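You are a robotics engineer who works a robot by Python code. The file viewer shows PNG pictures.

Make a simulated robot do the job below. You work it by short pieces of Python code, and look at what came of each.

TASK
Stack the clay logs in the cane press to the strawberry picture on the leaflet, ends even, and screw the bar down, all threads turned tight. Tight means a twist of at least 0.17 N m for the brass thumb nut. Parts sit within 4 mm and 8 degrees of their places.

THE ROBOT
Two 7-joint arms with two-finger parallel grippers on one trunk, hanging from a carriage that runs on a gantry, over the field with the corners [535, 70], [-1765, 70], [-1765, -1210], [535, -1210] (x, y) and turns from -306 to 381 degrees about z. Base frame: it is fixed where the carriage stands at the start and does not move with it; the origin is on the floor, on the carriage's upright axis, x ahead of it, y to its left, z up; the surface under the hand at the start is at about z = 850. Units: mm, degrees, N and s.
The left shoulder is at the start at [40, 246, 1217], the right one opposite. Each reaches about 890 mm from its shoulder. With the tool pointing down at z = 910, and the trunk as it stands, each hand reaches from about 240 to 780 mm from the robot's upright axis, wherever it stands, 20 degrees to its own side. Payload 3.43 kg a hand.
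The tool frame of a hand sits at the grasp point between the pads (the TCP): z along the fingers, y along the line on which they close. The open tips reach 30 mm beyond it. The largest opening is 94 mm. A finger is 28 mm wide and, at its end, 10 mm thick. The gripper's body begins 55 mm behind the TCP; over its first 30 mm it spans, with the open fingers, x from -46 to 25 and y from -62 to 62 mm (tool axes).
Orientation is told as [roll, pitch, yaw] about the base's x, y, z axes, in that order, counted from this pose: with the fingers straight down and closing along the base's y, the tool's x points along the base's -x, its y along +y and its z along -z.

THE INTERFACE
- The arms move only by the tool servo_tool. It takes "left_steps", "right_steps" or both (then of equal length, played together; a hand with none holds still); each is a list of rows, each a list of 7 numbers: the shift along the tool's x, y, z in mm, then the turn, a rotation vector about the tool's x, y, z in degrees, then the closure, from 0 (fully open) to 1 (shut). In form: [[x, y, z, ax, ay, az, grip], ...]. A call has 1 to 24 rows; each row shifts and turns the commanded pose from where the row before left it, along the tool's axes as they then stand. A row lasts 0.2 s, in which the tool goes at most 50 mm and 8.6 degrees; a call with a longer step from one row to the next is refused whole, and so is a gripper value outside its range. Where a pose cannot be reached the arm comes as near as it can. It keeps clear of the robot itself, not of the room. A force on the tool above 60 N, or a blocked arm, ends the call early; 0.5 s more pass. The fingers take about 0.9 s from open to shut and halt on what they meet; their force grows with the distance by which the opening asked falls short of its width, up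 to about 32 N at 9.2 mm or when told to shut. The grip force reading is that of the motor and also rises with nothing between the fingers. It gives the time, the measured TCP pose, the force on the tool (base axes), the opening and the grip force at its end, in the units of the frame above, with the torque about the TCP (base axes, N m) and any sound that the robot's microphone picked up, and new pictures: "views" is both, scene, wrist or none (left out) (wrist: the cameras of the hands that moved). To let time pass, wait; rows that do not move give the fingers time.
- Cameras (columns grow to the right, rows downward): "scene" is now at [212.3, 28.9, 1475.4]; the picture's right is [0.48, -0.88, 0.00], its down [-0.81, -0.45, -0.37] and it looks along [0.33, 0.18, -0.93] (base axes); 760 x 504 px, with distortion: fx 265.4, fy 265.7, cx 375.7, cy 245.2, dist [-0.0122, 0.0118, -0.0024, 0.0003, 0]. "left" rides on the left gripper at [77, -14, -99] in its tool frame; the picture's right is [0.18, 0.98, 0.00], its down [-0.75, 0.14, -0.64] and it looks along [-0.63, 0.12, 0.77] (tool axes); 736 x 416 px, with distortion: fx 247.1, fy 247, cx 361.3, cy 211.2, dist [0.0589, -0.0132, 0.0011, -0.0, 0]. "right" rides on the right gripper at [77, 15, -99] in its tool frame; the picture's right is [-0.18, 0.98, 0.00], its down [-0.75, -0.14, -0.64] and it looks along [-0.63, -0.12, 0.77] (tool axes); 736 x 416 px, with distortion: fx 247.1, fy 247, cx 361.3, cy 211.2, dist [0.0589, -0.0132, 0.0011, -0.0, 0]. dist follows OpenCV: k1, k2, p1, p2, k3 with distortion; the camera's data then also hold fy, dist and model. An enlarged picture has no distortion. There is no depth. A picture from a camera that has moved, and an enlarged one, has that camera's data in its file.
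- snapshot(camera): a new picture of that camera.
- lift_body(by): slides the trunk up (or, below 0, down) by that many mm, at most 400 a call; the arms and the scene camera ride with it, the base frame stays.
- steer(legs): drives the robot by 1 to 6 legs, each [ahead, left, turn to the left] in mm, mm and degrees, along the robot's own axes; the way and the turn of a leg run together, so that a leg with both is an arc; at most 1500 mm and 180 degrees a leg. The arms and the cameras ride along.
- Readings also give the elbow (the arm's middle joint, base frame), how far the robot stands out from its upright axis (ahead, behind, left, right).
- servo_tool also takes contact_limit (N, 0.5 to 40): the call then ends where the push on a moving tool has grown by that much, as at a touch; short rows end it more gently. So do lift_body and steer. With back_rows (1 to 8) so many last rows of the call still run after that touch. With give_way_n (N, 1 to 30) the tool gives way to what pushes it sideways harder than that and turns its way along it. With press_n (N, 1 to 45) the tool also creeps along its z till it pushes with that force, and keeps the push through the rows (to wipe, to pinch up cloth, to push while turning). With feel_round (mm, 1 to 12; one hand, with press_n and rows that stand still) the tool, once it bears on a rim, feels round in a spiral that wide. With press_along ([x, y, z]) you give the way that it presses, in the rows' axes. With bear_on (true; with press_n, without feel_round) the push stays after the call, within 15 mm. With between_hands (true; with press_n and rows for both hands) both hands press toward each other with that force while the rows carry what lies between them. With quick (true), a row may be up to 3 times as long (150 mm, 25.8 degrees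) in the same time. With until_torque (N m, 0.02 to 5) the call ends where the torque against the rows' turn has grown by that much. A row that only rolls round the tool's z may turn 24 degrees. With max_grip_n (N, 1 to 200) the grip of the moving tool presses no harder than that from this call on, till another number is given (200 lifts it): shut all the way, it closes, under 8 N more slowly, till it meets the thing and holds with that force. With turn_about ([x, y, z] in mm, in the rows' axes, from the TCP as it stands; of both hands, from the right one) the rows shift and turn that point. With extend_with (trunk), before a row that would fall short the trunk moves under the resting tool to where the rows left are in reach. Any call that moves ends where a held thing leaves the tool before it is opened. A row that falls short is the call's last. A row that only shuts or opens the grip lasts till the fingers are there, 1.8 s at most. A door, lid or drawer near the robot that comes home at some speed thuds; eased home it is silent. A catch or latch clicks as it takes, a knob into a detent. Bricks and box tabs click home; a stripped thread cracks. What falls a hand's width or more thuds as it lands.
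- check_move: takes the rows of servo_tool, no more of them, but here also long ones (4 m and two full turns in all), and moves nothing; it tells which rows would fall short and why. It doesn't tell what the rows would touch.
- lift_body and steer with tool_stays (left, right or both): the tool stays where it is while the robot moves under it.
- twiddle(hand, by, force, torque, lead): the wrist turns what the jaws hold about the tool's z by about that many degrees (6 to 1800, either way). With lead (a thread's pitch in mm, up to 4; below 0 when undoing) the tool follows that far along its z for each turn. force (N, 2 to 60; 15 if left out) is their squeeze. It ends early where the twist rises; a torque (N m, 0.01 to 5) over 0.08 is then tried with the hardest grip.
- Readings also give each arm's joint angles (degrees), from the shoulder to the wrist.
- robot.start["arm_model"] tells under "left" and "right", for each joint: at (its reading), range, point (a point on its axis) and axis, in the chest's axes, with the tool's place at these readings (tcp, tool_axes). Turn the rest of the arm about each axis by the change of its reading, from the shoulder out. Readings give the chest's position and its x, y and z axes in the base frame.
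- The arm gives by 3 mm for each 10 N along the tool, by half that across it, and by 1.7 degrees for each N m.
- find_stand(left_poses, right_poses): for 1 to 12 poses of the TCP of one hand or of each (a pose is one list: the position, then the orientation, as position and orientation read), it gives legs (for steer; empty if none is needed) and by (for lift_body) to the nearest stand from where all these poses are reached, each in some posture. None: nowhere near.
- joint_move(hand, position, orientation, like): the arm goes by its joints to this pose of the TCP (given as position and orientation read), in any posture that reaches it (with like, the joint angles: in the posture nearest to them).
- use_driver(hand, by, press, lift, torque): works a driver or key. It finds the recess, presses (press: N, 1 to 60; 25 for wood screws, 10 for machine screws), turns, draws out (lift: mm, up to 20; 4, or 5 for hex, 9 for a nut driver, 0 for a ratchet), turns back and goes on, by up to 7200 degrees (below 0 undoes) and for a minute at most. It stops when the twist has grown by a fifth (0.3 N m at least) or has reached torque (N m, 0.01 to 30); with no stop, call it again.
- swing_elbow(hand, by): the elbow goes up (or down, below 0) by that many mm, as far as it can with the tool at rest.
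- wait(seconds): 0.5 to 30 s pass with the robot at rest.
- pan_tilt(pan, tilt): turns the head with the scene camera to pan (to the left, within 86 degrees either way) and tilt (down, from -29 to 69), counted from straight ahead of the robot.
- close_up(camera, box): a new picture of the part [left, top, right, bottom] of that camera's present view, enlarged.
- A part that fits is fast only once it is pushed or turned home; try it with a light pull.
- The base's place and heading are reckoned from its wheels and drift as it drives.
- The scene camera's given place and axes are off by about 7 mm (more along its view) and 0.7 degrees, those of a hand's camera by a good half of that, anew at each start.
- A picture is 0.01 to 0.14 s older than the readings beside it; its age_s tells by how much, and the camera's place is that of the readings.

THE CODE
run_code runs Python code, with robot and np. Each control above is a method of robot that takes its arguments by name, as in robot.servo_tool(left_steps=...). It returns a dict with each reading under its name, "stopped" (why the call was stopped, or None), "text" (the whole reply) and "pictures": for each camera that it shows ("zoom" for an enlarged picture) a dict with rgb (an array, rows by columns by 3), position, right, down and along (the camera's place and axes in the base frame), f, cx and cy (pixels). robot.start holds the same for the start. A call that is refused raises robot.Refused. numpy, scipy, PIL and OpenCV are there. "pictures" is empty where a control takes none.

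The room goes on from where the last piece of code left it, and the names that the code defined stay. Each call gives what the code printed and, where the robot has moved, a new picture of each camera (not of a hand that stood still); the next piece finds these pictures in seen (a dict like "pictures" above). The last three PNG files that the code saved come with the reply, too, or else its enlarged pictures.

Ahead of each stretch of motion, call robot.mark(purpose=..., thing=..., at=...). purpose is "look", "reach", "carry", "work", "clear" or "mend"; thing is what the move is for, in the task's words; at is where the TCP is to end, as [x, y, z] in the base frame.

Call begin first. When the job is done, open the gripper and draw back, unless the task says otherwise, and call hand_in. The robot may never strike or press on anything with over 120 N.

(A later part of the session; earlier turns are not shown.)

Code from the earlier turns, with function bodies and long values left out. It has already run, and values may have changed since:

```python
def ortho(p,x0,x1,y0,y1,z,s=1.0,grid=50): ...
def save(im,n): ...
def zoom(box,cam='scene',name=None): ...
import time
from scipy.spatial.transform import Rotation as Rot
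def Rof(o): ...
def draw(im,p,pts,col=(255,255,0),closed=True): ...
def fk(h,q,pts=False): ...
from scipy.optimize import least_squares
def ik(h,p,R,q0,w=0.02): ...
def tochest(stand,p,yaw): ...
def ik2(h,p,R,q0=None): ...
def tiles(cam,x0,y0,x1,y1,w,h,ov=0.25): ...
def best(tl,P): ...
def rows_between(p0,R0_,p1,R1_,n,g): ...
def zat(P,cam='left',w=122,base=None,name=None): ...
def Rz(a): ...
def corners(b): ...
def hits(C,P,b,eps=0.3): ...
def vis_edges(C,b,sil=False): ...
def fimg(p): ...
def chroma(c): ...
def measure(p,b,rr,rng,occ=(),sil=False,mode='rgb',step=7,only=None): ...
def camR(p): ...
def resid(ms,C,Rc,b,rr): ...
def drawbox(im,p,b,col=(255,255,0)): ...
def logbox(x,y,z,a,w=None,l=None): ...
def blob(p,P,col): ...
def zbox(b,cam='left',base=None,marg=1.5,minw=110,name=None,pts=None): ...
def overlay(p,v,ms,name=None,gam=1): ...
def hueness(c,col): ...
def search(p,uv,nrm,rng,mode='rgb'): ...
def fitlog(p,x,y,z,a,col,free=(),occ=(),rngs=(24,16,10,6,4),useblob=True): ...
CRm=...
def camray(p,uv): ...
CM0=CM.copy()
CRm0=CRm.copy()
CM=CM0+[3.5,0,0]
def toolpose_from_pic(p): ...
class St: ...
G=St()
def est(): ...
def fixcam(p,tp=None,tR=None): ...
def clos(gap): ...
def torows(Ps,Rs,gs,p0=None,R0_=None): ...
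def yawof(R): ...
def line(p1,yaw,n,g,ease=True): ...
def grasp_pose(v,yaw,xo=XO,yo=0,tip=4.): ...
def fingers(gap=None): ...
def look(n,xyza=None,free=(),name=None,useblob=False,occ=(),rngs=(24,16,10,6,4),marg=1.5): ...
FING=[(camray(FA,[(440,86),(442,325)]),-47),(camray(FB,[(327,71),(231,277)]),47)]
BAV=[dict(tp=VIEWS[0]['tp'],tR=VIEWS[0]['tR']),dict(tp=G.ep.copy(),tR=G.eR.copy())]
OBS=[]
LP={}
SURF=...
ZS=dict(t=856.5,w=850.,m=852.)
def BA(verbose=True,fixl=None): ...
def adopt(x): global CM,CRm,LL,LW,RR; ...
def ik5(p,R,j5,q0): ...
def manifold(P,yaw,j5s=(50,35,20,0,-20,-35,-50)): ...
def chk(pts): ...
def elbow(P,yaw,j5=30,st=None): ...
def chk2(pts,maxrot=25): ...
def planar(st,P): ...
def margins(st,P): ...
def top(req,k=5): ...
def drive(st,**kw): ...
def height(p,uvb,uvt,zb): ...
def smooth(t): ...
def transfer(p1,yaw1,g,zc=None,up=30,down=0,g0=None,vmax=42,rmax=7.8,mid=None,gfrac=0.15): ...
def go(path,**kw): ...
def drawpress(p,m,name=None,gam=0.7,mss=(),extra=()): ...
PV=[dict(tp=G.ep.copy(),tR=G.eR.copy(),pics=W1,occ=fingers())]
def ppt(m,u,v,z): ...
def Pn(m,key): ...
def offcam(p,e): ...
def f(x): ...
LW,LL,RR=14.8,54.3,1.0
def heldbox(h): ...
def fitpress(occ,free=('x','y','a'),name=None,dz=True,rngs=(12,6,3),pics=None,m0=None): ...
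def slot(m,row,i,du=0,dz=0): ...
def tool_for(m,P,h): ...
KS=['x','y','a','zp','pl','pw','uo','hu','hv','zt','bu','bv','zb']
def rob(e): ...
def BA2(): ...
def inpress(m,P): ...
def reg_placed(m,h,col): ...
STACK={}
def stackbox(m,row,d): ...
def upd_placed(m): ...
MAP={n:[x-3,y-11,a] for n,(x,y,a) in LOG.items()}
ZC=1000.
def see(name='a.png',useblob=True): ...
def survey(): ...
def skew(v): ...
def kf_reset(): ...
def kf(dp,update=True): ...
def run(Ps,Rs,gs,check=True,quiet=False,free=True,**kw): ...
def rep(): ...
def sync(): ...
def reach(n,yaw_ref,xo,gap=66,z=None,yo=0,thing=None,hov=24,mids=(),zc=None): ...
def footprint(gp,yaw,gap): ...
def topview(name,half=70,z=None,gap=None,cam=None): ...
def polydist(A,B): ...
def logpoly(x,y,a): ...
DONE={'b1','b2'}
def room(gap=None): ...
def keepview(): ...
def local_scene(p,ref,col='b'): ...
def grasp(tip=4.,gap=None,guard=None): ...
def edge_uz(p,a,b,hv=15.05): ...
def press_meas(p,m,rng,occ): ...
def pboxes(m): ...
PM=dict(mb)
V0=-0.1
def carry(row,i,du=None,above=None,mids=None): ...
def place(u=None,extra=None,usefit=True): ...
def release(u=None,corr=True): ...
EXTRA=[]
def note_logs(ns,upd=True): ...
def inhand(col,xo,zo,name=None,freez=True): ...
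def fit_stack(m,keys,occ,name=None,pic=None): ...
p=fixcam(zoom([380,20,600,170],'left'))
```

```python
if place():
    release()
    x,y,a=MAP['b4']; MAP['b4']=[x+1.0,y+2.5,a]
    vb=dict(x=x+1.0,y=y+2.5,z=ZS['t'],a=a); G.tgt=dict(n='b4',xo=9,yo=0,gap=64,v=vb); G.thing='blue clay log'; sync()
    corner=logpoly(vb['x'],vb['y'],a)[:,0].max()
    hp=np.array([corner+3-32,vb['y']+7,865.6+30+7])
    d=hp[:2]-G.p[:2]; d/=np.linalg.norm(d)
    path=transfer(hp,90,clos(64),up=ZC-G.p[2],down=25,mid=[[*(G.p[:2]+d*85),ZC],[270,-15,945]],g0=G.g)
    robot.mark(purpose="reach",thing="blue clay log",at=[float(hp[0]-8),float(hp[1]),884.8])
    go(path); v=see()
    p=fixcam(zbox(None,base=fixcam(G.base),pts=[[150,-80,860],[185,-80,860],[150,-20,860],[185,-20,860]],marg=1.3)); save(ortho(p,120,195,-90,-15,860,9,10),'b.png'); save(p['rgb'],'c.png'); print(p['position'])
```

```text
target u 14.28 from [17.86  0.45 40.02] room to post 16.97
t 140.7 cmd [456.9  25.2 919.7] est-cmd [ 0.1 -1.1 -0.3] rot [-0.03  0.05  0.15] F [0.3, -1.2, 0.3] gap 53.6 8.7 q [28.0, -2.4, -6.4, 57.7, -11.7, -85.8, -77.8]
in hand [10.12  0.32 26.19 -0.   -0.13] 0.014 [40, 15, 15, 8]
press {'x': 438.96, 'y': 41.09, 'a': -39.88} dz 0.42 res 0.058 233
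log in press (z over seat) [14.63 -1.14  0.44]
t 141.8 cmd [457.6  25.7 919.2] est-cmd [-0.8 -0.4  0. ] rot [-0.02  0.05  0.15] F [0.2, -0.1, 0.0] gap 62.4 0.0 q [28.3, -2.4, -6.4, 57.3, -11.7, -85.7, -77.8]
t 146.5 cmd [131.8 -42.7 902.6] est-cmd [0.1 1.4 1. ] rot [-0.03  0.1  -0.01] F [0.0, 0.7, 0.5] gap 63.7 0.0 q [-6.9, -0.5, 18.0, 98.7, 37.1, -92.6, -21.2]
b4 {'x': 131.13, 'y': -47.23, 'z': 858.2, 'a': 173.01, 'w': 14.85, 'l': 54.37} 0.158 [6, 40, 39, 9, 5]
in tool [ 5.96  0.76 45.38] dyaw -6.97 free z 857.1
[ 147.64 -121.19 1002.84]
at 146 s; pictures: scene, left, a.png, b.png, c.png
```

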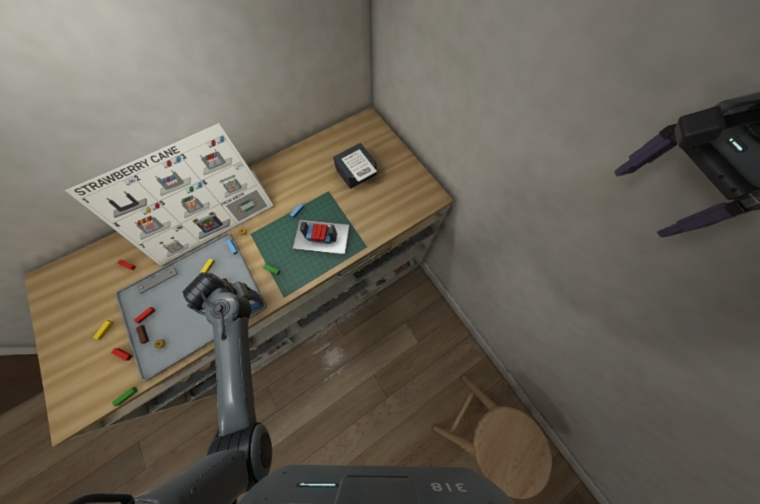

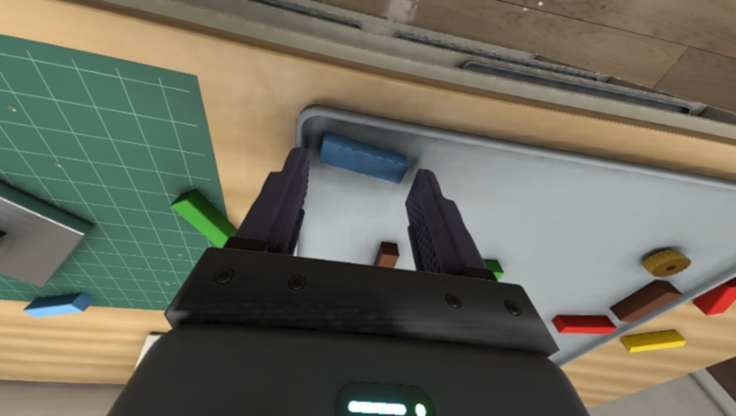

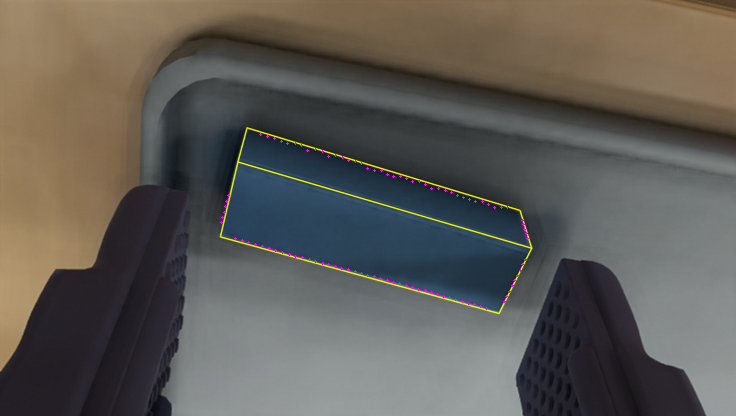

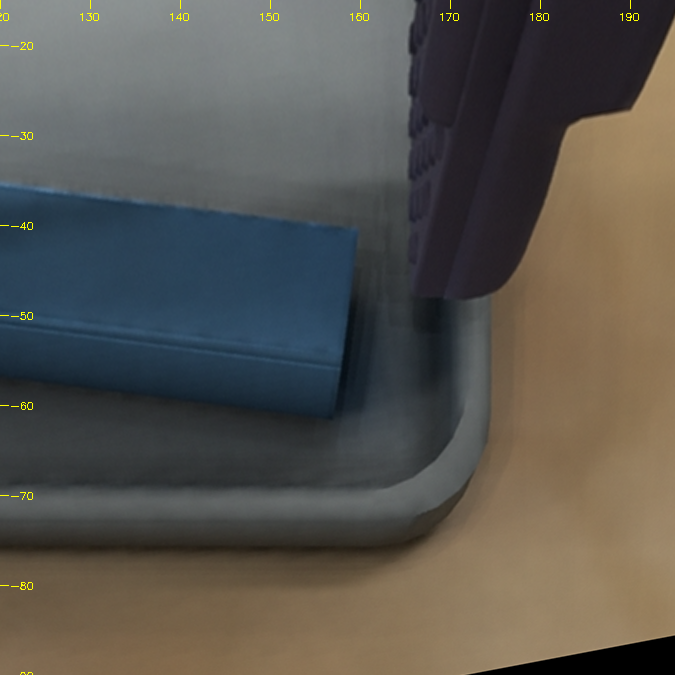

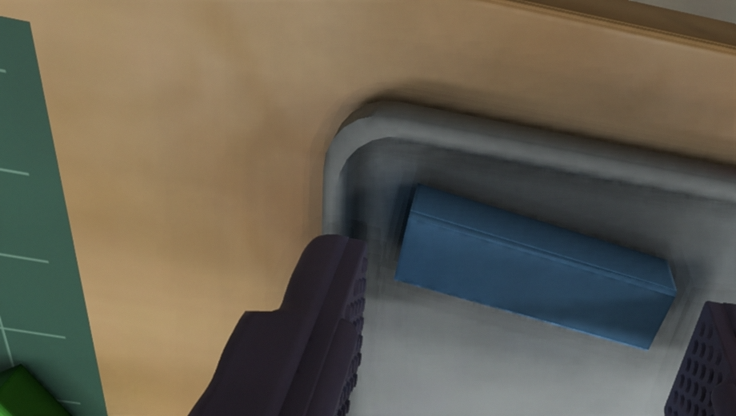

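```python
note_logs([])
off=G.p-G.ep; g2_=G.r['left_finger_gap']/2; c=159.2; sync(); y0=G.yaw
wp=[(2.6,867.5,-39.0,0),(1.6,865.6,-38.6,0),(-0.2,863.6,-38.4,0),(-2.2,861.6,-38.3,0),(-2.7,858,-38.0,-4),(-3.05,854.8,-37.8,-7)]
Ps=[np.array([c+a-g2_,y,z+30])+off for a,z,y,_ in wp]; Rs=[Rof([0,0,y0+d]) for *_,d in wp]
robot.mark(purpose="reach",thing="blue clay log",at=[float(a) for a in Ps[-1]])
rd=run(Ps,Rs,[G.g]*len(Ps),contact_limit=6); sync()
G.tgt['v']['x']-=3.5
v=see(useblob=False)
```

```text
STOPPED: stopped in row 6 (left hand): the force on the tool changed by as much as was asked; the c
t 148.5 cmd [124.2 -38.8 884.1] est-cmd [-0.8 -0.9  0. ] rot [-0.24  0.03  1.81] F [0.3, -0.3, 0.9] gap 63.7 0.1 q [-5.8, -2.7, 22.0, 95.7, 32.9, -89.4, -26.5]
b4 {'x': 126.83, 'y': -48.95, 'z': 858.2, 'a': 173.48, 'w': 14.85, 'l': 54.37} 0.168 [40, 40, 10, 5]
in tool [ 8.78 -4.24 26.  ] dyaw -1.31 free z 855.67
at 148 s; pictures: scene, left, a.png
```

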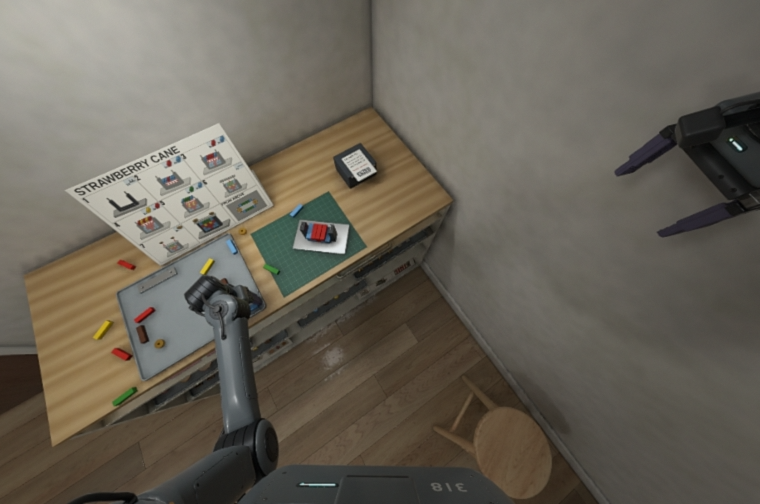

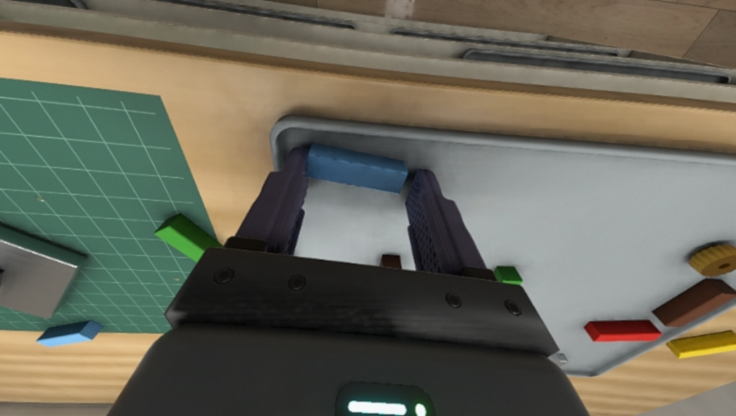

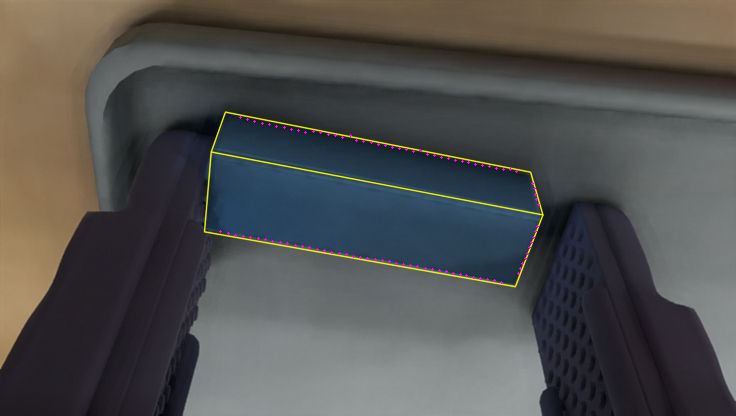

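```python
G.R=Rz(yawof(G.eR)-yawof(G.R))@G.R; G.C[5,5]+=np.radians(0.2)**2; sync()
print([(list(e['obs']),e['q'][4],e['q'][6]) for e in EXTRA])
def thin(ms,k=10): return [(e[0],e[1][::max(1,len(e[1])//k)],e[2][::max(1,len(e[1])//k)],None) for e in ms]
def BA3(extra,pv):
    obs=[(vi,n,thin(ms)) for vi,n,ms in OBS]; VS=list(BAV); LPx=dict(LP)
    for e in extra:
        VS.append(e)
        for n,(v_,ms) in e['obs'].items():
            if sum(len(m[1]) for m in ms)<60: continue
            obs.append((len(VS)-1,n,thin(ms))); LPx.setdefault(n,[v_['x'],v_['y'],v_['a']])
    names=sorted({o[1] for o in obs}); k0=len(VS); VS+=pv; nv=len(VS)
    pms=[[{k:thin(ms,6) for k,ms in M.items()} for M in vw['MS']] for vw in pv]
    x0=np.r_[CM-CM0,np.degrees(Rot.from_matrix(CRm@CRm0.T).as_rotvec()),LW,LL,RR,ZS['t'],ZS['w'],ZS['m'],13.6,47,np.zeros(6*nv),np.concatenate([LPx[n] for n in names]),[PM[k] for k in KS],0,0,0]
    j0=14+6*nv+3*len(names)
    def f(x):
        cm=CM0+x[:3]; cr=Rot.from_rotvec(np.radians(x[3:6])).as_matrix()@CRm0; w,l,rr=x[6:9]; zs=dict(zip('twm',x[9:12])); hx,hy=x[12:14]; od=x[-3:]
        out=[x[:3]/5,x[3:6]/0.5,[(rr-.8)/0.2,(l-54.3)/0.3,(hy-47.5)/1.5],od/[3,3,0.3]]
        for d,yy in FING:
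            for k,sx in((0,1),(1,-1)):
                e=np.array([sx*hx,yy*hy/47,30])-cm; dd=cr@d[k]; out.append((e-dd*(e@dd))/0.3)
        cams=[]
        for i,vw in enumerate(VS):
            e=x[14+6*i:20+6*i]; out+=[e[:3]/0.55,e[3:]/0.1]
            R=Rot.from_rotvec(np.radians(e[3:])).as_matrix()@vw['tR']; P=vw['tp']+e[:3]
            if i<3: Q=Rz(od[2]); R=Q@R; P=Q@P+[od[0],od[1],0]
            cams.append((P+R@cm,R@cr))
        for vi,n,ms in obs:
            j=14+6*nv+3*names.index(n); b=logbox(x[j],x[j+1],zs[SURF[n]],x[j+2],w,l)
            out.append(rob(resid(ms,*cams[vi],b,rr)/0.15)*0.5)
        B=pboxes({**PM,**dict(zip(KS,x[j0:j0+len(KS)]))})
        for i,MS in enumerate(pms):
            for M in MS:
                for k,ms in M.items(): out.append(rob(resid(ms,*cams[k0+i],B[k],0.3)/0.15)*0.5)
        out.append((x[j0+4:j0+9]-np.array([PM[k] for k in KS[4:9]]))/0.3); out.append((x[j0+10:j0+12]-[PM['bu'],PM['bv']])/0.3); out.append([(x[j0+9]-x[j0+12]-(PM['zt']-PM['zb']))/0.5,(x[j0+9]-x[j0+3]-(PM['zt']-PM['zp']))/0.5])
        return np.concatenate(out)
    s=least_squares(f,x0,max_nfev=15); x=s.x; sd=np.sqrt(np.diag(np.linalg.inv(s.jac.T@s.jac)))
    print('mount',x[:6],'+-',sd[:6]); print('w l rr',x[6:9],sd[6:9],'z',x[9:12],sd[9:12],'hx hy',x[12:14],sd[12:14],'odo',x[-3:],'cost',s.cost)
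    print('views',x[14:14+6*nv].reshape(-1,6))
    mm={**PM,**dict(zip(KS,map(float,x[j0:j0+len(KS)])))}; print({k:round(mm[k],2) for k in KS})
    return x,mm,{n:x[14+6*nv+3*i:][:3] for i,n in enumerate(names)}
t0=time.time(); x3,m3,lp3=BA3(EXTRA,[vw for vw in PV if 'MS' in vw]); print(time.time()-t0)
```

```text
[(['g1', 'g2', 'y2', 'r6'], 30.4, -46.5), (['r3', 'r1', 'r2'], -6.6, -102.6), (['b4', 'r7'], -30.7, -160.7), (['b4'], 37.1, -21.2)]
mount [ 5.14 -0.62 -3.46 -0.01  0.16 -0.14] +- [0.5  0.32 0.78 0.05 0.08 0.17]
w l rr [14.64 54.22  0.39] [0.09 0.19 0.14] z [861.93 856.75 857.18] [0.76 0.81 0.88] hx hy [13.87 47.99] [0.19 0.31] odo [ 0.06  0.5  -0.05] cost 118.19797997018838
views [[-0.14  0.33 -0.08 -0.03  0.03 -0.02]
 [ 0.13  0.23  0.07 -0.01 -0.03  0.07]
 [ 0.02 -0.54  0.97  0.05  0.1  -0.03]
 [ 0.   -0.    0.18  0.06 -0.15 -0.  ]
 [-0.   -0.02 -0.18  0.02  0.02  0.  ]
 [ 0.19  0.12 -0.59 -0.02  0.03  0.01]
 [-0.19 -0.12 -0.37 -0.01  0.   -0.01]
 [ 0.28 -0.11  0.07 -0.04  0.04 -0.03]
 [-0.29 -0.06 -0.48  0.06 -0.03  0.01]
 [-0.18 -0.09 -0.09  0.04 -0.03 -0.03]
 [ 0.19  0.27  0.51  0.   -0.04  0.05]]
{'x': 436.65, 'y': 42.59, 'a': -40.03, 'zp': 860.57, 'pl': 89.55, 'pw': 54.25, 'uo': 46.38, 'hu': 7.67, 'hv': 15.09, 'zt': 934.25, 'bu': 38.24, 'bv': 20.07, 'zb': 872.64}
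37.9760000705719
at 148 s; pictures: none, as the robot has not moved
```

```python
adopt(x3); LW,LL,RR=14.85,54.37,0.62; ZS.update(t=861.7,w=856.7,m=856.9); PM=dict(m3); PM['zs']=PM['zt']+21.2; ZC=1003.; ZOFF=0.4
for n in('g1','g2','y2','r3','y1','g3'):
    if n in lp3: MAP[n]=[float(t) for t in lp3[n]]
print(MAP); upd_placed(PM)
G.tgt['v']['z']=ZS['t']; v=see(useblob=False)
ye=yawof(G.eR); yaw=G.yaw+(v['a']-90-ye); q=G.eR.T@(np.array([v['x'],v['y'],v['z']])-G.ep)
P=G.p+G.eR@[q[0]-9.5,0,q[2]-26.2]; R=Rof([0,0,yaw]); print(P-G.p,yaw)
robot.mark(purpose="reach",thing="blue clay log",at=[float(a) for a in P])
run([P,P],[R,R],[G.g,1.0],max_grip_n=10,free=False); G.yaw=yaw; G.col='b'
G.h=inhand('b',9.5,G.ep[2]-v['z'],name='h.png')
assert 52<G.r['left_finger_gap']<54.3 and abs(G.h[3])<2
carry(1,4,mids=[[270,-15,950]]); keepview()
```

```text
{'b1': [-101, 64, 147], 'b2': [54.5, -16, 89.6], 'b3': [145.09773120446815, 6.679352271355349, 103.63930985011064], 'b4': [132.9334182209257, -49.68903237734859, 172.7972924282076], 'b5': [165, 182, 90], 'b6': [249, -68, 3], 'b7': [244, 127, 65], 'b8': [420, 180, 20], 'r1': [-160.304230242393, 315.2577413214982, 124.52447774711695], 'r2': [-86, 142.5, 89.7], 'r3': [-155.2666710861257, 112.06157864967506, 11.37355471390294], 'r4': [-248, 39, 122], 'r5': [-68, -14, 30], 'r6': [-140.20944708870746, -44.28887110755416, 11.953154363240781], 'r7': [93, -88, 178], 'y1': [-275.86750312685734, 139.58607154733863, 34.17844954457467], 'y2': [65.84887640753111, 154.24157878873726, 33.382622203272604], 'g1': [-267.08491802005517, -81.63601619637454, 7.01089337679544], 'g2': [-6.42913739611198, 61.47967408067214, 94.30642667670459], 'g3': [237.99284147533137, 30.1687145182455, 122.25068733495756], 'k1': [-180, 60, 90], 'k2': [95, 60, 90]}
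b4 {'x': 127.06, 'y': -51.13, 'z': 861.7, 'a': 173.44, 'w': 14.85, 'l': 54.37} 0.202 [40, 40, 10, 5]
in tool [10.95 -4.67 22.51] dyaw -1.35 free z 858.73
[-0.13 -1.43  3.69] 83.43534130359912
t 149.9 cmd [124.1 -40.2 887.8] est-cmd [-0.5 -0.5  1.2] rot [-0.22  0.04 -0.2 ] F [0.0, 0.2, -0.1] gap 53.8 9.0 q [-6.4, -2.5, 21.7, 96.8, 32.4, -90.1, -27.2]
in hand [ 8.71  0.11 27.72 -0.53 -0.93] 0.122 [39, 11, 8, 1, 35, 8]
t 154.4 cmd [463.6  19.6 944.1] est-cmd [ 0.5 -0.2  1.8] rot [-0.22 -0.08 -0.28] F [-0.1, -0.3, 0.1] gap 53.5 9.0 q [27.3, -3.4, -6.0, 62.6, -12.8, -90.2, -76.9]
in hand [ 8.52  0.05 27.72 -0.21 -1.09] 0.066 [40, 13, 11, 8, 36, 8]
press {'x': 436.35, 'y': 43.85, 'a': -40.02} dz 1.0 res 0.071 170
  log (1, 0) b u,v,a [-30.8   -0.55   0.26] was [-31.13  -0.59   0.34] [40] [14, 14]
  log (1, 1) r u,v,a [-15.95   0.02   0.01] was [-16.25   0.03  -0.01] [40] [12, 12]
  log (1, 2) r u,v,a [-0.61  0.07  0.08] was [-0.67  0.18 -0.02] [34] [11, 2, 10]
  log (1, 3) r u,v,a [15.72 -0.12  0.02] was [14.63 -0.1   0.  ] [16] [9, 1, 9]
held log in press [28.49 -0.89 44.53] yaw err -0.29
at 154 s; pictures: scene, left, h.png, a.png, b.png
```

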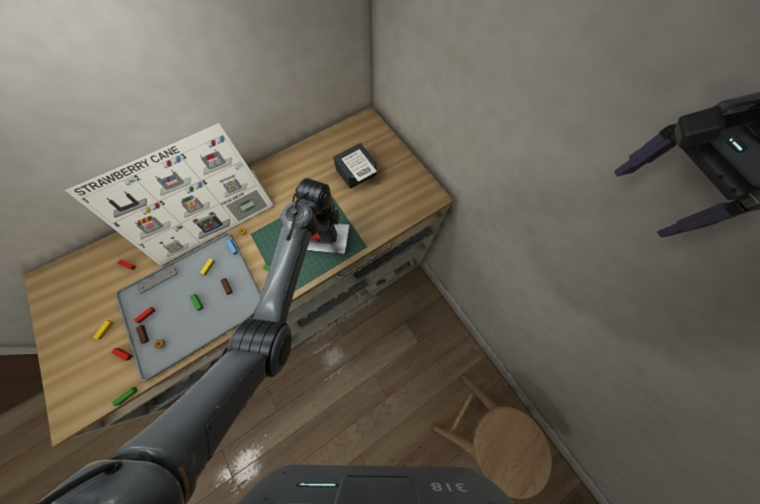

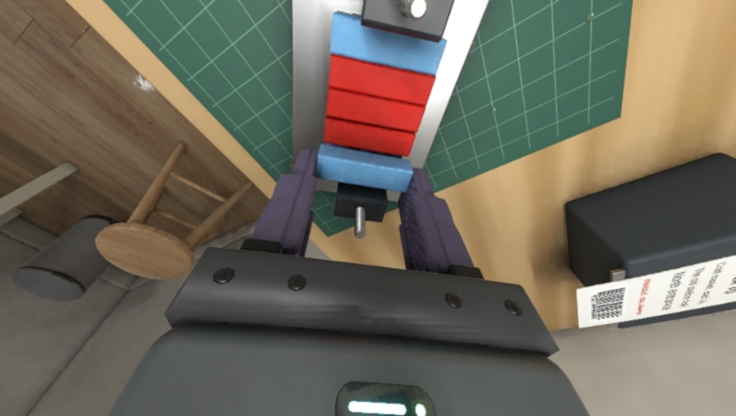

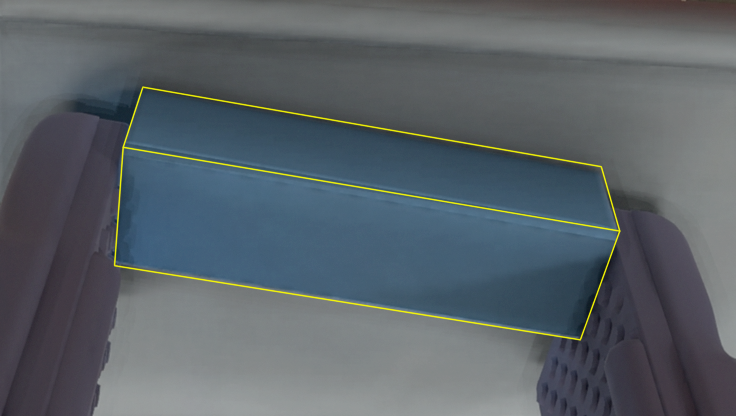

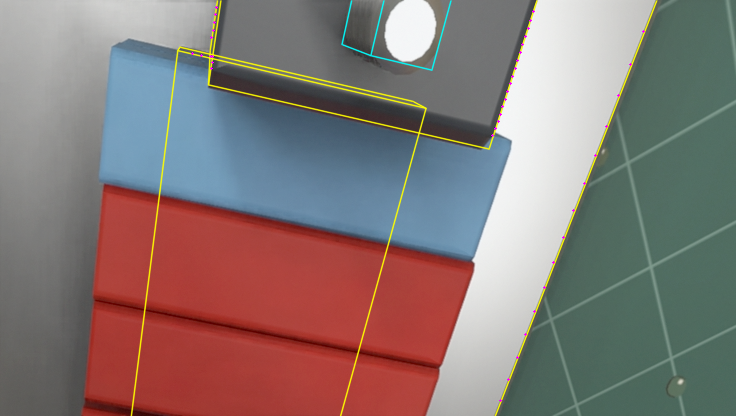

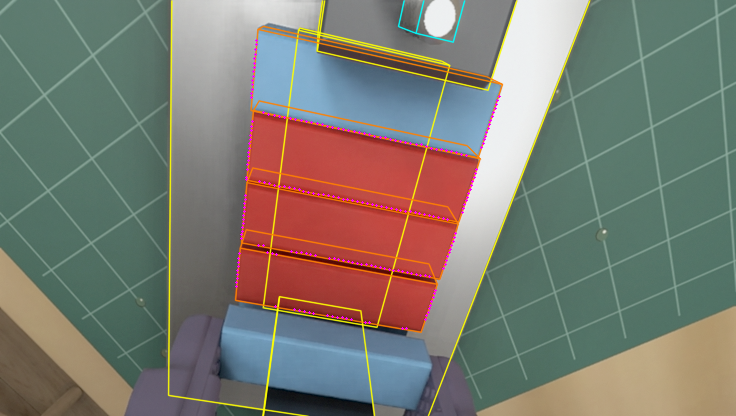

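```python
m=G.m; base=fixcam(G.base)
pb=fixcam(zbox(None,base=base,pts=[ppt(m,u,v,z) for u,z in((10,900),(55,935),(47,955)) for v in(-28,28)],marg=1.05))
drawpress(pb,m,'a.png',gam=0.5,extra=[stackbox(m,1,dict(u=15.7,v=-.1,a=0))]); save((255*(pb['rgb']/255.)**0.5).astype(np.uint8),'b.png')
pb2=fixcam(zbox(None,base=base,pts=[ppt(m,u,v,z) for u,z in((38,925),(55,935),(47,955)) for v in(-16,16)],marg=1.1,minw=80))
drawpress(pb2,m,'c.png',gam=0.45)
```

```text
at 154 s; pictures: a.png, b.png, c.png
```

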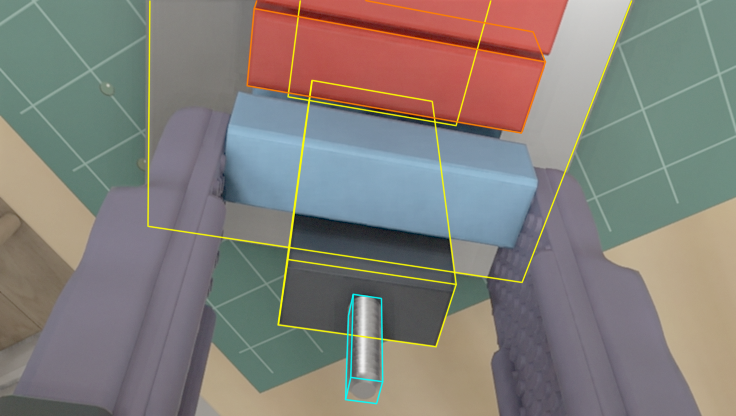

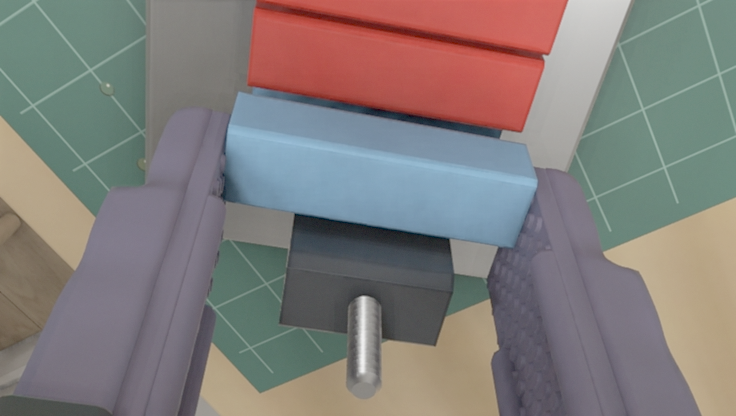

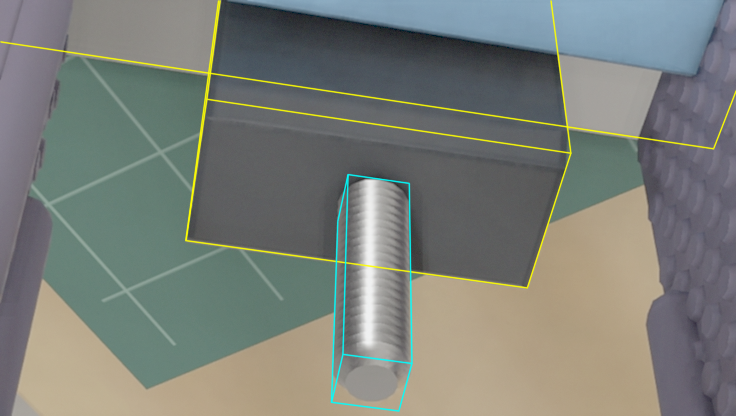

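```python
for k,x in G.fs.items(): STACK[k].update(u=float(x[0]),v=float(x[1]),a=float(x[2]))
def Wp(m,u,dz,row=None):
    row=G.row if row is None else row; h=G.h.copy(); h[1]=0.1
    return tool_for(m,ppt(m,u,V0,m['zb']+LW/2+row*LW+ZOFF+dz),h)+G.p-G.ep
R=Rof([0,0,G.yaw+(m['a']-yawof(G.eR))-0.2])
robot.mark(purpose="carry",thing="blue clay log",at=[float(a) for a in Wp(m,31.2,0)])
run([Wp(m,30.8,19),Wp(m,31.6,17),Wp(m,31.6,17),Wp(m,31.6,17)],[R]*4,[1.0]*4,free=False); sync()
F=np.array(G.r['left_ft_force']); print('F in press frame',Rz(m['a']).T@F)
survey()
```

```text
t 155.2 cmd [466.8  17.6 940.6] est-cmd [-0.5 -0.7  0.3] rot [-0.17 -0.11 -0.38] F [0.3, -0.3, 0.1] gap 53.5 8.1 q [27.4, -3.4, -6.4, 61.8, -12.6, -89.5, -76.7]
F in press frame [ 0.42 -0.04  0.1 ]
in hand [ 8.53  0.06 27.71 -0.17 -1.11] 0.061 [17, 11, 12, 8, 38, 8]
press {'x': 436.68, 'y': 42.82, 'a': -40.11} dz 0.04 res 0.064 156
  log (1, 0) b u,v,a [-30.87  -0.53   0.3 ] was [-30.8   -0.55   0.26] [40] [14, 14]
  log (1, 1) r u,v,a [-16.     0.05   0.07] was [-15.95   0.02   0.01] [40] [12, 12]
  log (1, 2) r u,v,a [-0.64  0.17  0.06] was [-0.61  0.07  0.08] [38] [10, 10]
  log (1, 3) r u,v,a [15.75 -0.08  0.09] was [15.72 -0.12  0.02] [36] [9, 1, 9]
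held log in press [30.88 -0.69 40.54] yaw err -0.21
at 155 s; pictures: scene, left, a.png, b.png
```

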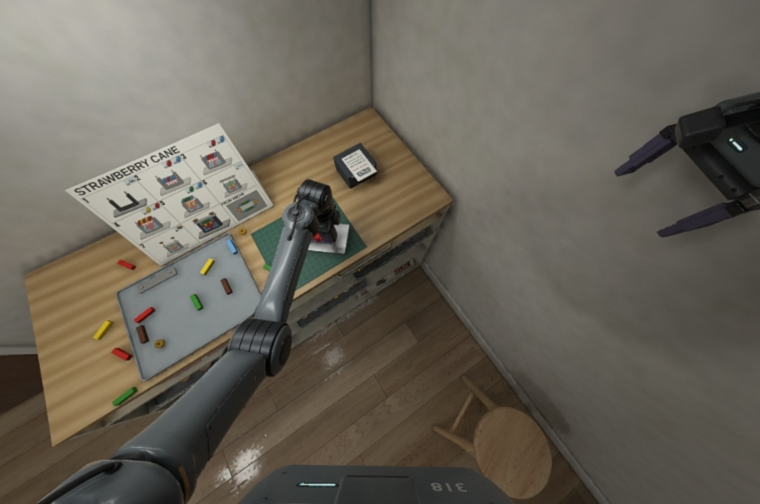

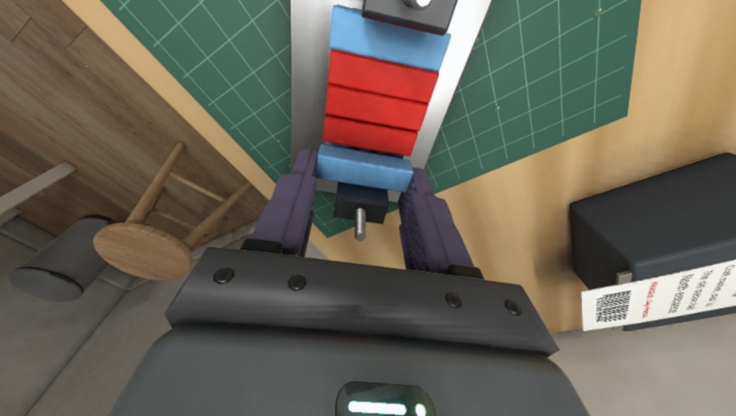

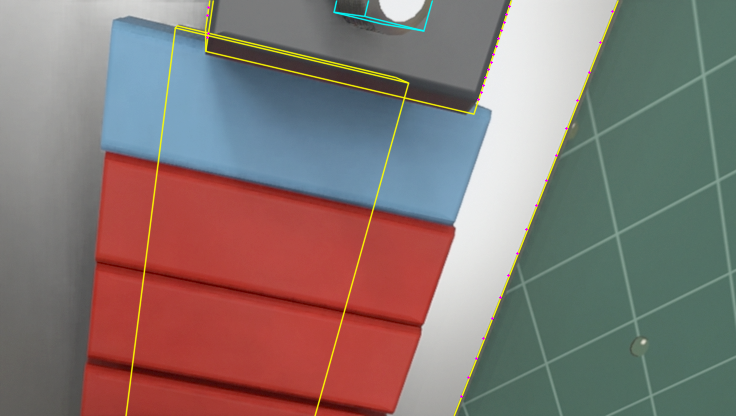

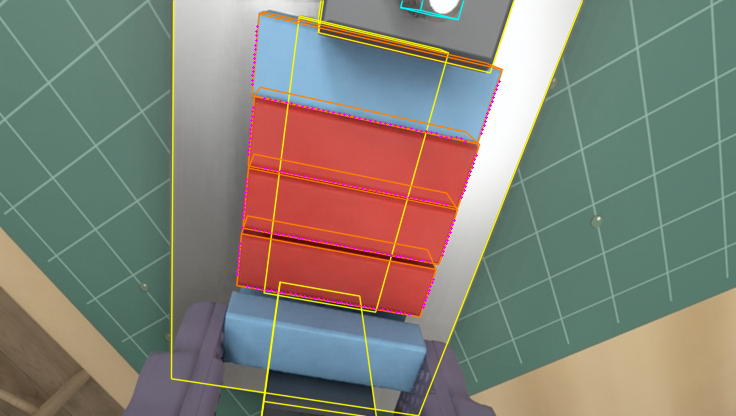

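```python
m=G.m
Ps=[Wp(m,31.7,16.3),Wp(m,31.7,13.5),Wp(m,31.4,8),Wp(m,30.7,3),Wp(m,30.6,0.4)]
rd=run(Ps,[G.R]*5,[1.0]*5,contact_limit=8,free=False)
def after(u):
    G.ut=u; h=G.h; G.h=inhand(G.col,h[0],h[2],freez=False); row,i=G.row,G.i
    G.m2,_,_=fitpress(fingers()+[heldbox(G.h)],m0=G.m,name=['a.png']); q=inpress(G.m2,G.ep+G.eR@np.r_[G.h[0],0.1,G.h[2]]); q[2]-=LW/2+row*LW+ZOFF
    print('log in press (z over seat)',q); ok=abs(q[2])<2.4 and abs(q[0]-u)<1.6
    if ok: STACK[(row,i)]=dict(u=float(q[0]),v=float(q[1]),a=0.,col=G.col); upd_placed(G.m2); DONE.add(G.tgt['n'])
    return ok
print(after(30.6))
zbox(heldbox(G.h),base=fixcam(G.base),marg=1.8,name='b.png');
```

```text
t 156.6 cmd [467.   18.2 923.1] est-cmd [-0.4 -0.6  0.2] rot [-0.06 -0.04 -0.28] F [-0.7, 0.1, 2.9] gap 53.5 8.8 q [28.1, -3.1, -7.3, 58.1, -12.2, -86.3, -76.4]
in hand [ 8.72  0.08 27.71  0.4  -0.38] 0.064 [17, 11, 12]
press {'x': 436.61, 'y': 43.03, 'a': -40.08} dz -0.1 res 0.054 166
log in press (z over seat) [30.62 -0.12  0.34]
True
at 157 s; pictures: scene, left, a.png, b.png
```

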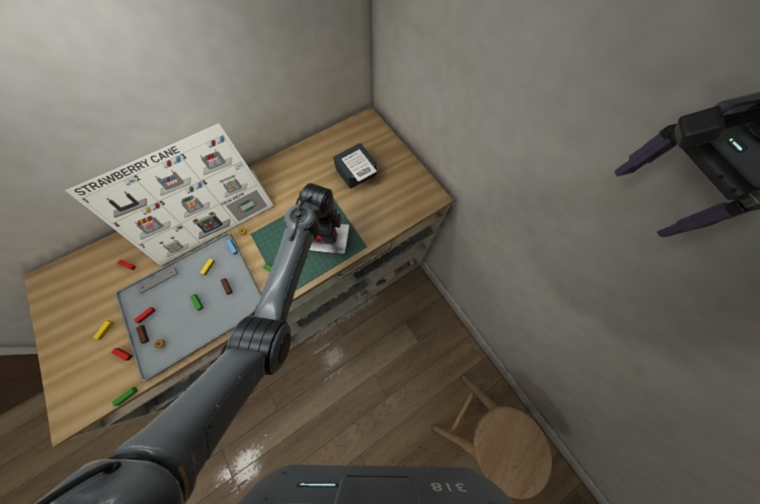

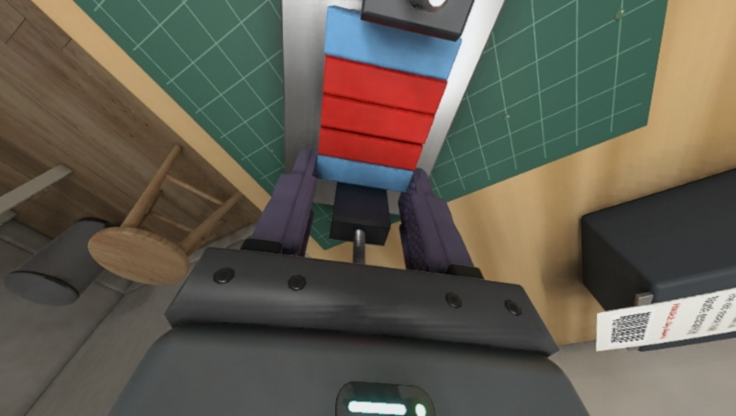

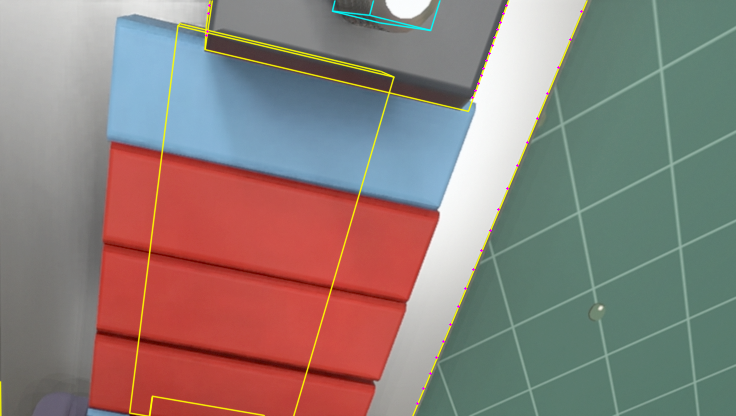

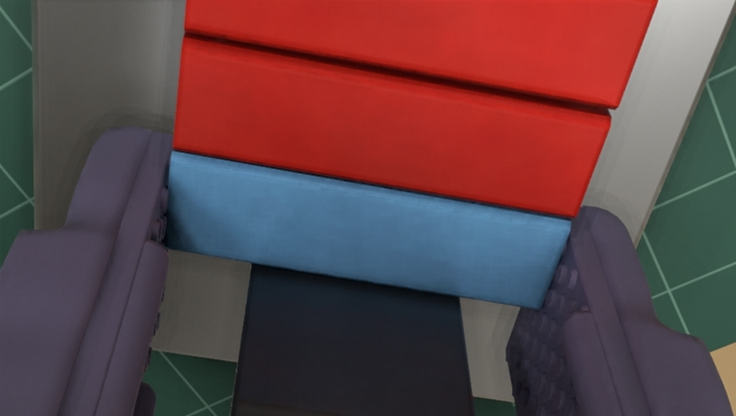

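```python
V0=-0.1
release(corr=False); v=reach('r4',32,-9.5,gap=64); room(); topview('b.png'); note_logs(['y1','r3'])
```

```text
t 157.3 cmd [467.   18.2 923.1] est-cmd [-0.5 -0.6 -0.2] rot [-0.06 -0.04 -0.28] F [0.2, -0.1, -0.2] gap 62.3 0.1 q [28.1, -3.1, -7.3, 58.1, -12.2, -86.3, -76.4]
t 162.0 cmd [-256.1   34.   907.3] est-cmd [-0.4  1.2 -0.8] rot [ 0.12 -0.25 -0.26] F [0.2, -0.2, 0.5] gap 64.4 0.1 q [8.0, 27.4, 72.5, 55.1, -4.4, -83.7, -94.6]
r4 {'x': -247.27, 'y': 37.31, 'z': 856.7, 'a': 122.94, 'w': 14.85, 'l': 54.37} 0.149 [10, 40, 5, 40, 9, 5]
in tool [-8.7  -2.93 49.85] dyaw 1.2 free z 856.21
room [(43.3, 'k1'), (51.4, 'y1')] fingers x -289.8 -220.7 y -10.7 75.0
y1 {'x': -285.97, 'y': 132.27, 'z': 856.7, 'a': 34.26, 'w': 14.85, 'l': 54.37} 0.017 [10, 21]
r3 {'x': -177.16, 'y': 101.79, 'z': 861.7, 'a': -90.28, 'w': 14.85, 'l': 54.37} 0.024 [4]
at 162 s; pictures: scene, left, a.png, b.png
```

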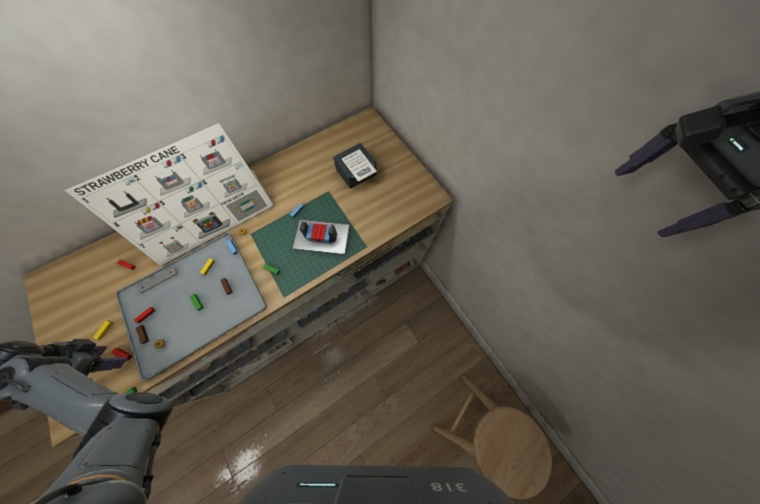

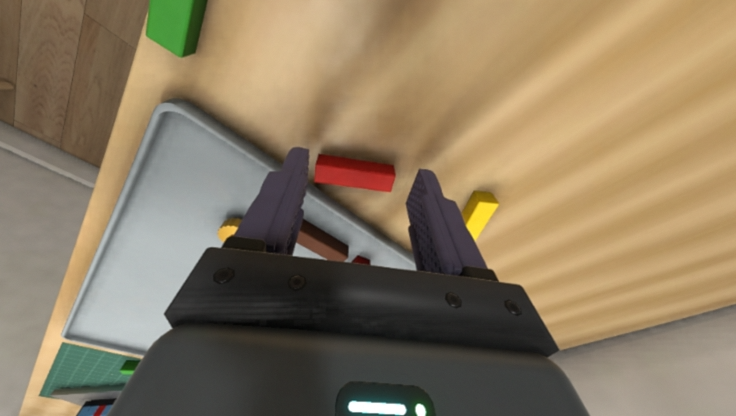

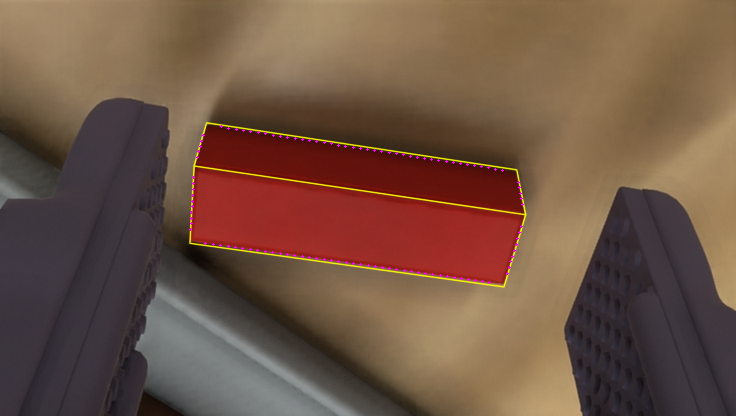

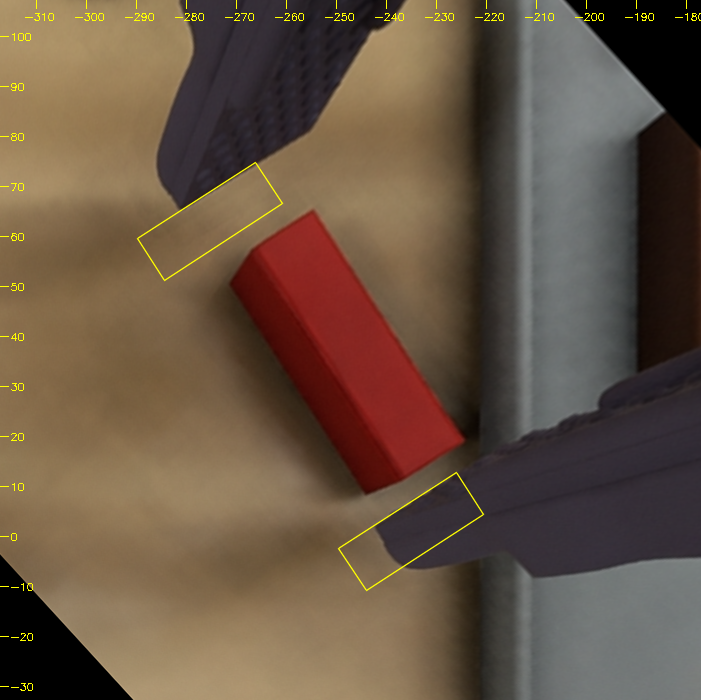

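```python
if grasp(tip=3.5,guard=4): carry(2,0); keepview()
```

```text
t 163.4 cmd [-255.    31.9  883. ] est-cmd [ 0.8 -1.1  0.4] rot [ 0.04 -0.25 -0.46] F [0.0, 0.4, -0.7] gap 64.4 0.0 q [8.0, 28.0, 72.3, 50.4, -4.0, -79.6, -94.0]
t 164.8 cmd [-254.7   31.6  883.1] est-cmd [-0.7 -0.1  1.1] rot [-0.05  0.27  0.04] F [-0.8, -0.7, 0.8] gap 53.7 7.8 q [7.9, 27.9, 71.7, 50.9, -3.6, -79.6, -93.4]
in hand [-10.45   0.23  28.15   0.1   -0.02] 0.126 [40, 13, 12, 8, 40, 8]
t 169.1 cmd [408.4  65.9 952.9] est-cmd [ 0.9 -0.7 -2. ] rot [-0.17  0.14  0.02] F [-0.2, -0.2, -1.0] gap 53.3 8.4 q [28.1, 0.1, 0.7, 62.9, -13.0, -91.2, -83.9]
in hand [-10.47   0.26  28.14   0.04   0.11] 0.082 [5, 11, 10, 7, 9, 10]
press {'x': 436.73, 'y': 41.79, 'a': -39.99} dz -0.87 res 0.041 222
  log (1, 0) b u,v,a [-30.8   -0.37  -0.  ] was [-30.8   -0.55   0.26] [] [4, 10, 6]
  log (1, 1) r u,v,a [-15.95   0.02   0.  ] was [-15.95   0.02   0.01] [] []
  log (1, 2) r u,v,a [-0.6   0.07 -0.07] was [-0.61  0.07  0.08] [19] []
  log (1, 3) r u,v,a [15.7   0.04 -0.48] was [15.72 -0.12  0.02] [40] [8, 7]
  log (1, 4) b u,v,a [30.84 -0.15 -0.5 ] was [30.62  0.08  0.  ] [29] [7, 7]
held log in press [-25.63   0.45  51.  ] yaw err -0.02
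at 169 s; pictures: scene, left, h.png, a.png, b.png
```

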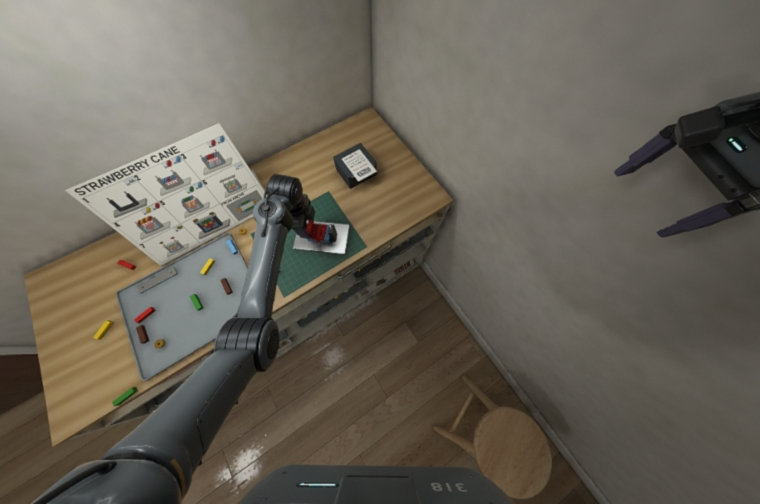

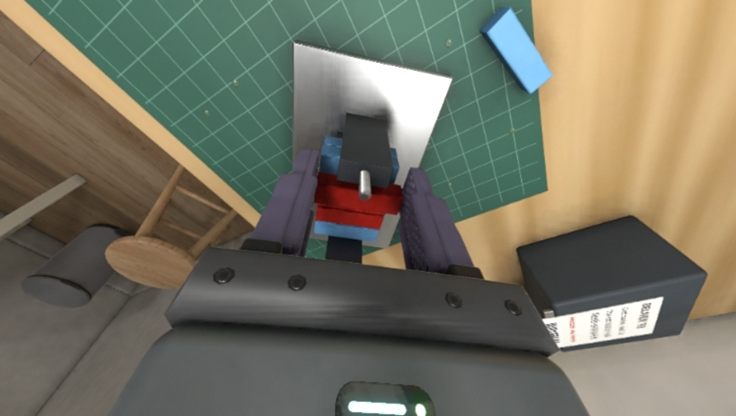

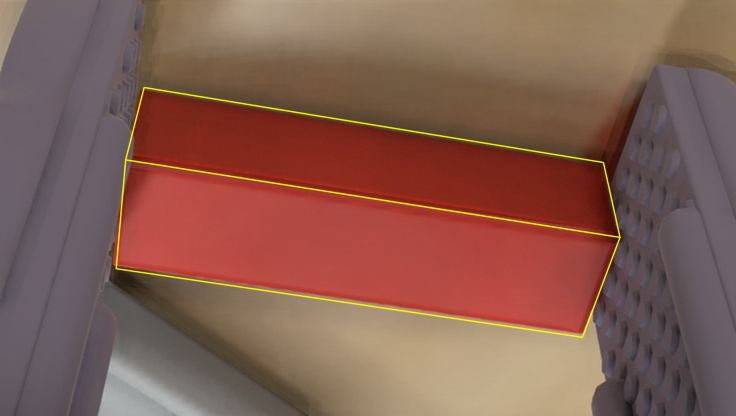

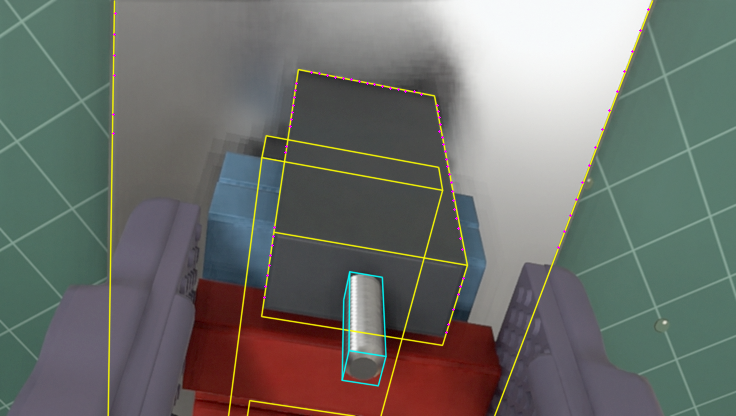

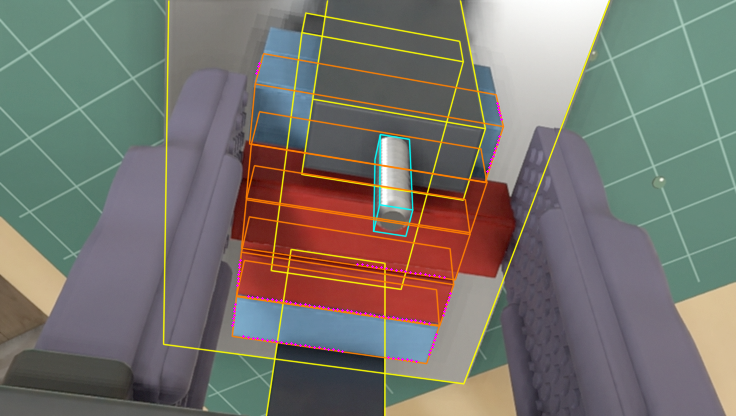

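```python
XO=9.8
if place():
    release(); v=reach('y2',-50,XO,gap=65); room(); note_logs(['b5'])
```

```text
target u -30.8 from [-25.63   0.49  51.  ] room to post 62.08
t 170.3 cmd [404.4  68.2 939. ] est-cmd [ 0.3 -0.3  1. ] rot [-0.2   0.03  0.03] F [-0.6, -1.2, 0.2] gap 53.3 8.9 q [28.1, 0.6, 0.8, 61.0, -13.1, -89.2, -84.1]
in hand [-10.45   0.29  28.14   0.11   0.05] 0.099 [2, 11, 11, 6, 7, 10]
press {'x': 436.71, 'y': 42.08, 'a': -39.91} dz 0.84 res 0.082 198
log in press (z over seat) [-30.61  -0.45   1.79]
t 171.2 cmd [404.5  68.1 937.7] est-cmd [ 0.6 -0.4  0.2] rot [-0.14  0.15  0.01] F [-0.5, -0.3, 0.5] gap 62.1 0.2 q [28.1, 0.6, 0.7, 60.8, -13.1, -89.0, -84.1]
t 174.1 cmd [ 71.2 146.1 912.3] est-cmd [-1.3  0.7  0.1] rot [0.16 0.06 0.1 ] F [0.0, -0.1, 0.6] gap 65.6 0.0 q [19.9, 18.1, 35.1, 59.2, -28.4, -84.8, -123.3]
y2 {'x': 64.98, 'y': 154.34, 'z': 861.7, 'a': 33.43, 'w': 14.85, 'l': 54.37} 0.147 [10, 40, 4, 40, 10, 5]
in tool [ 8.91 -0.   50.75] dyaw -0.06 free z 860.94
room [(44.0, 'b5'), (46.9, 'k2')] fingers x 27.2 113.6 y 111.1 181.3
b5 {'x': 160.29, 'y': 187.0, 'z': 861.7, 'a': 91.47, 'w': 14.85, 'l': 54.37} 0.039 [23, 19]
at 174 s; pictures: scene, left, a.png
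```

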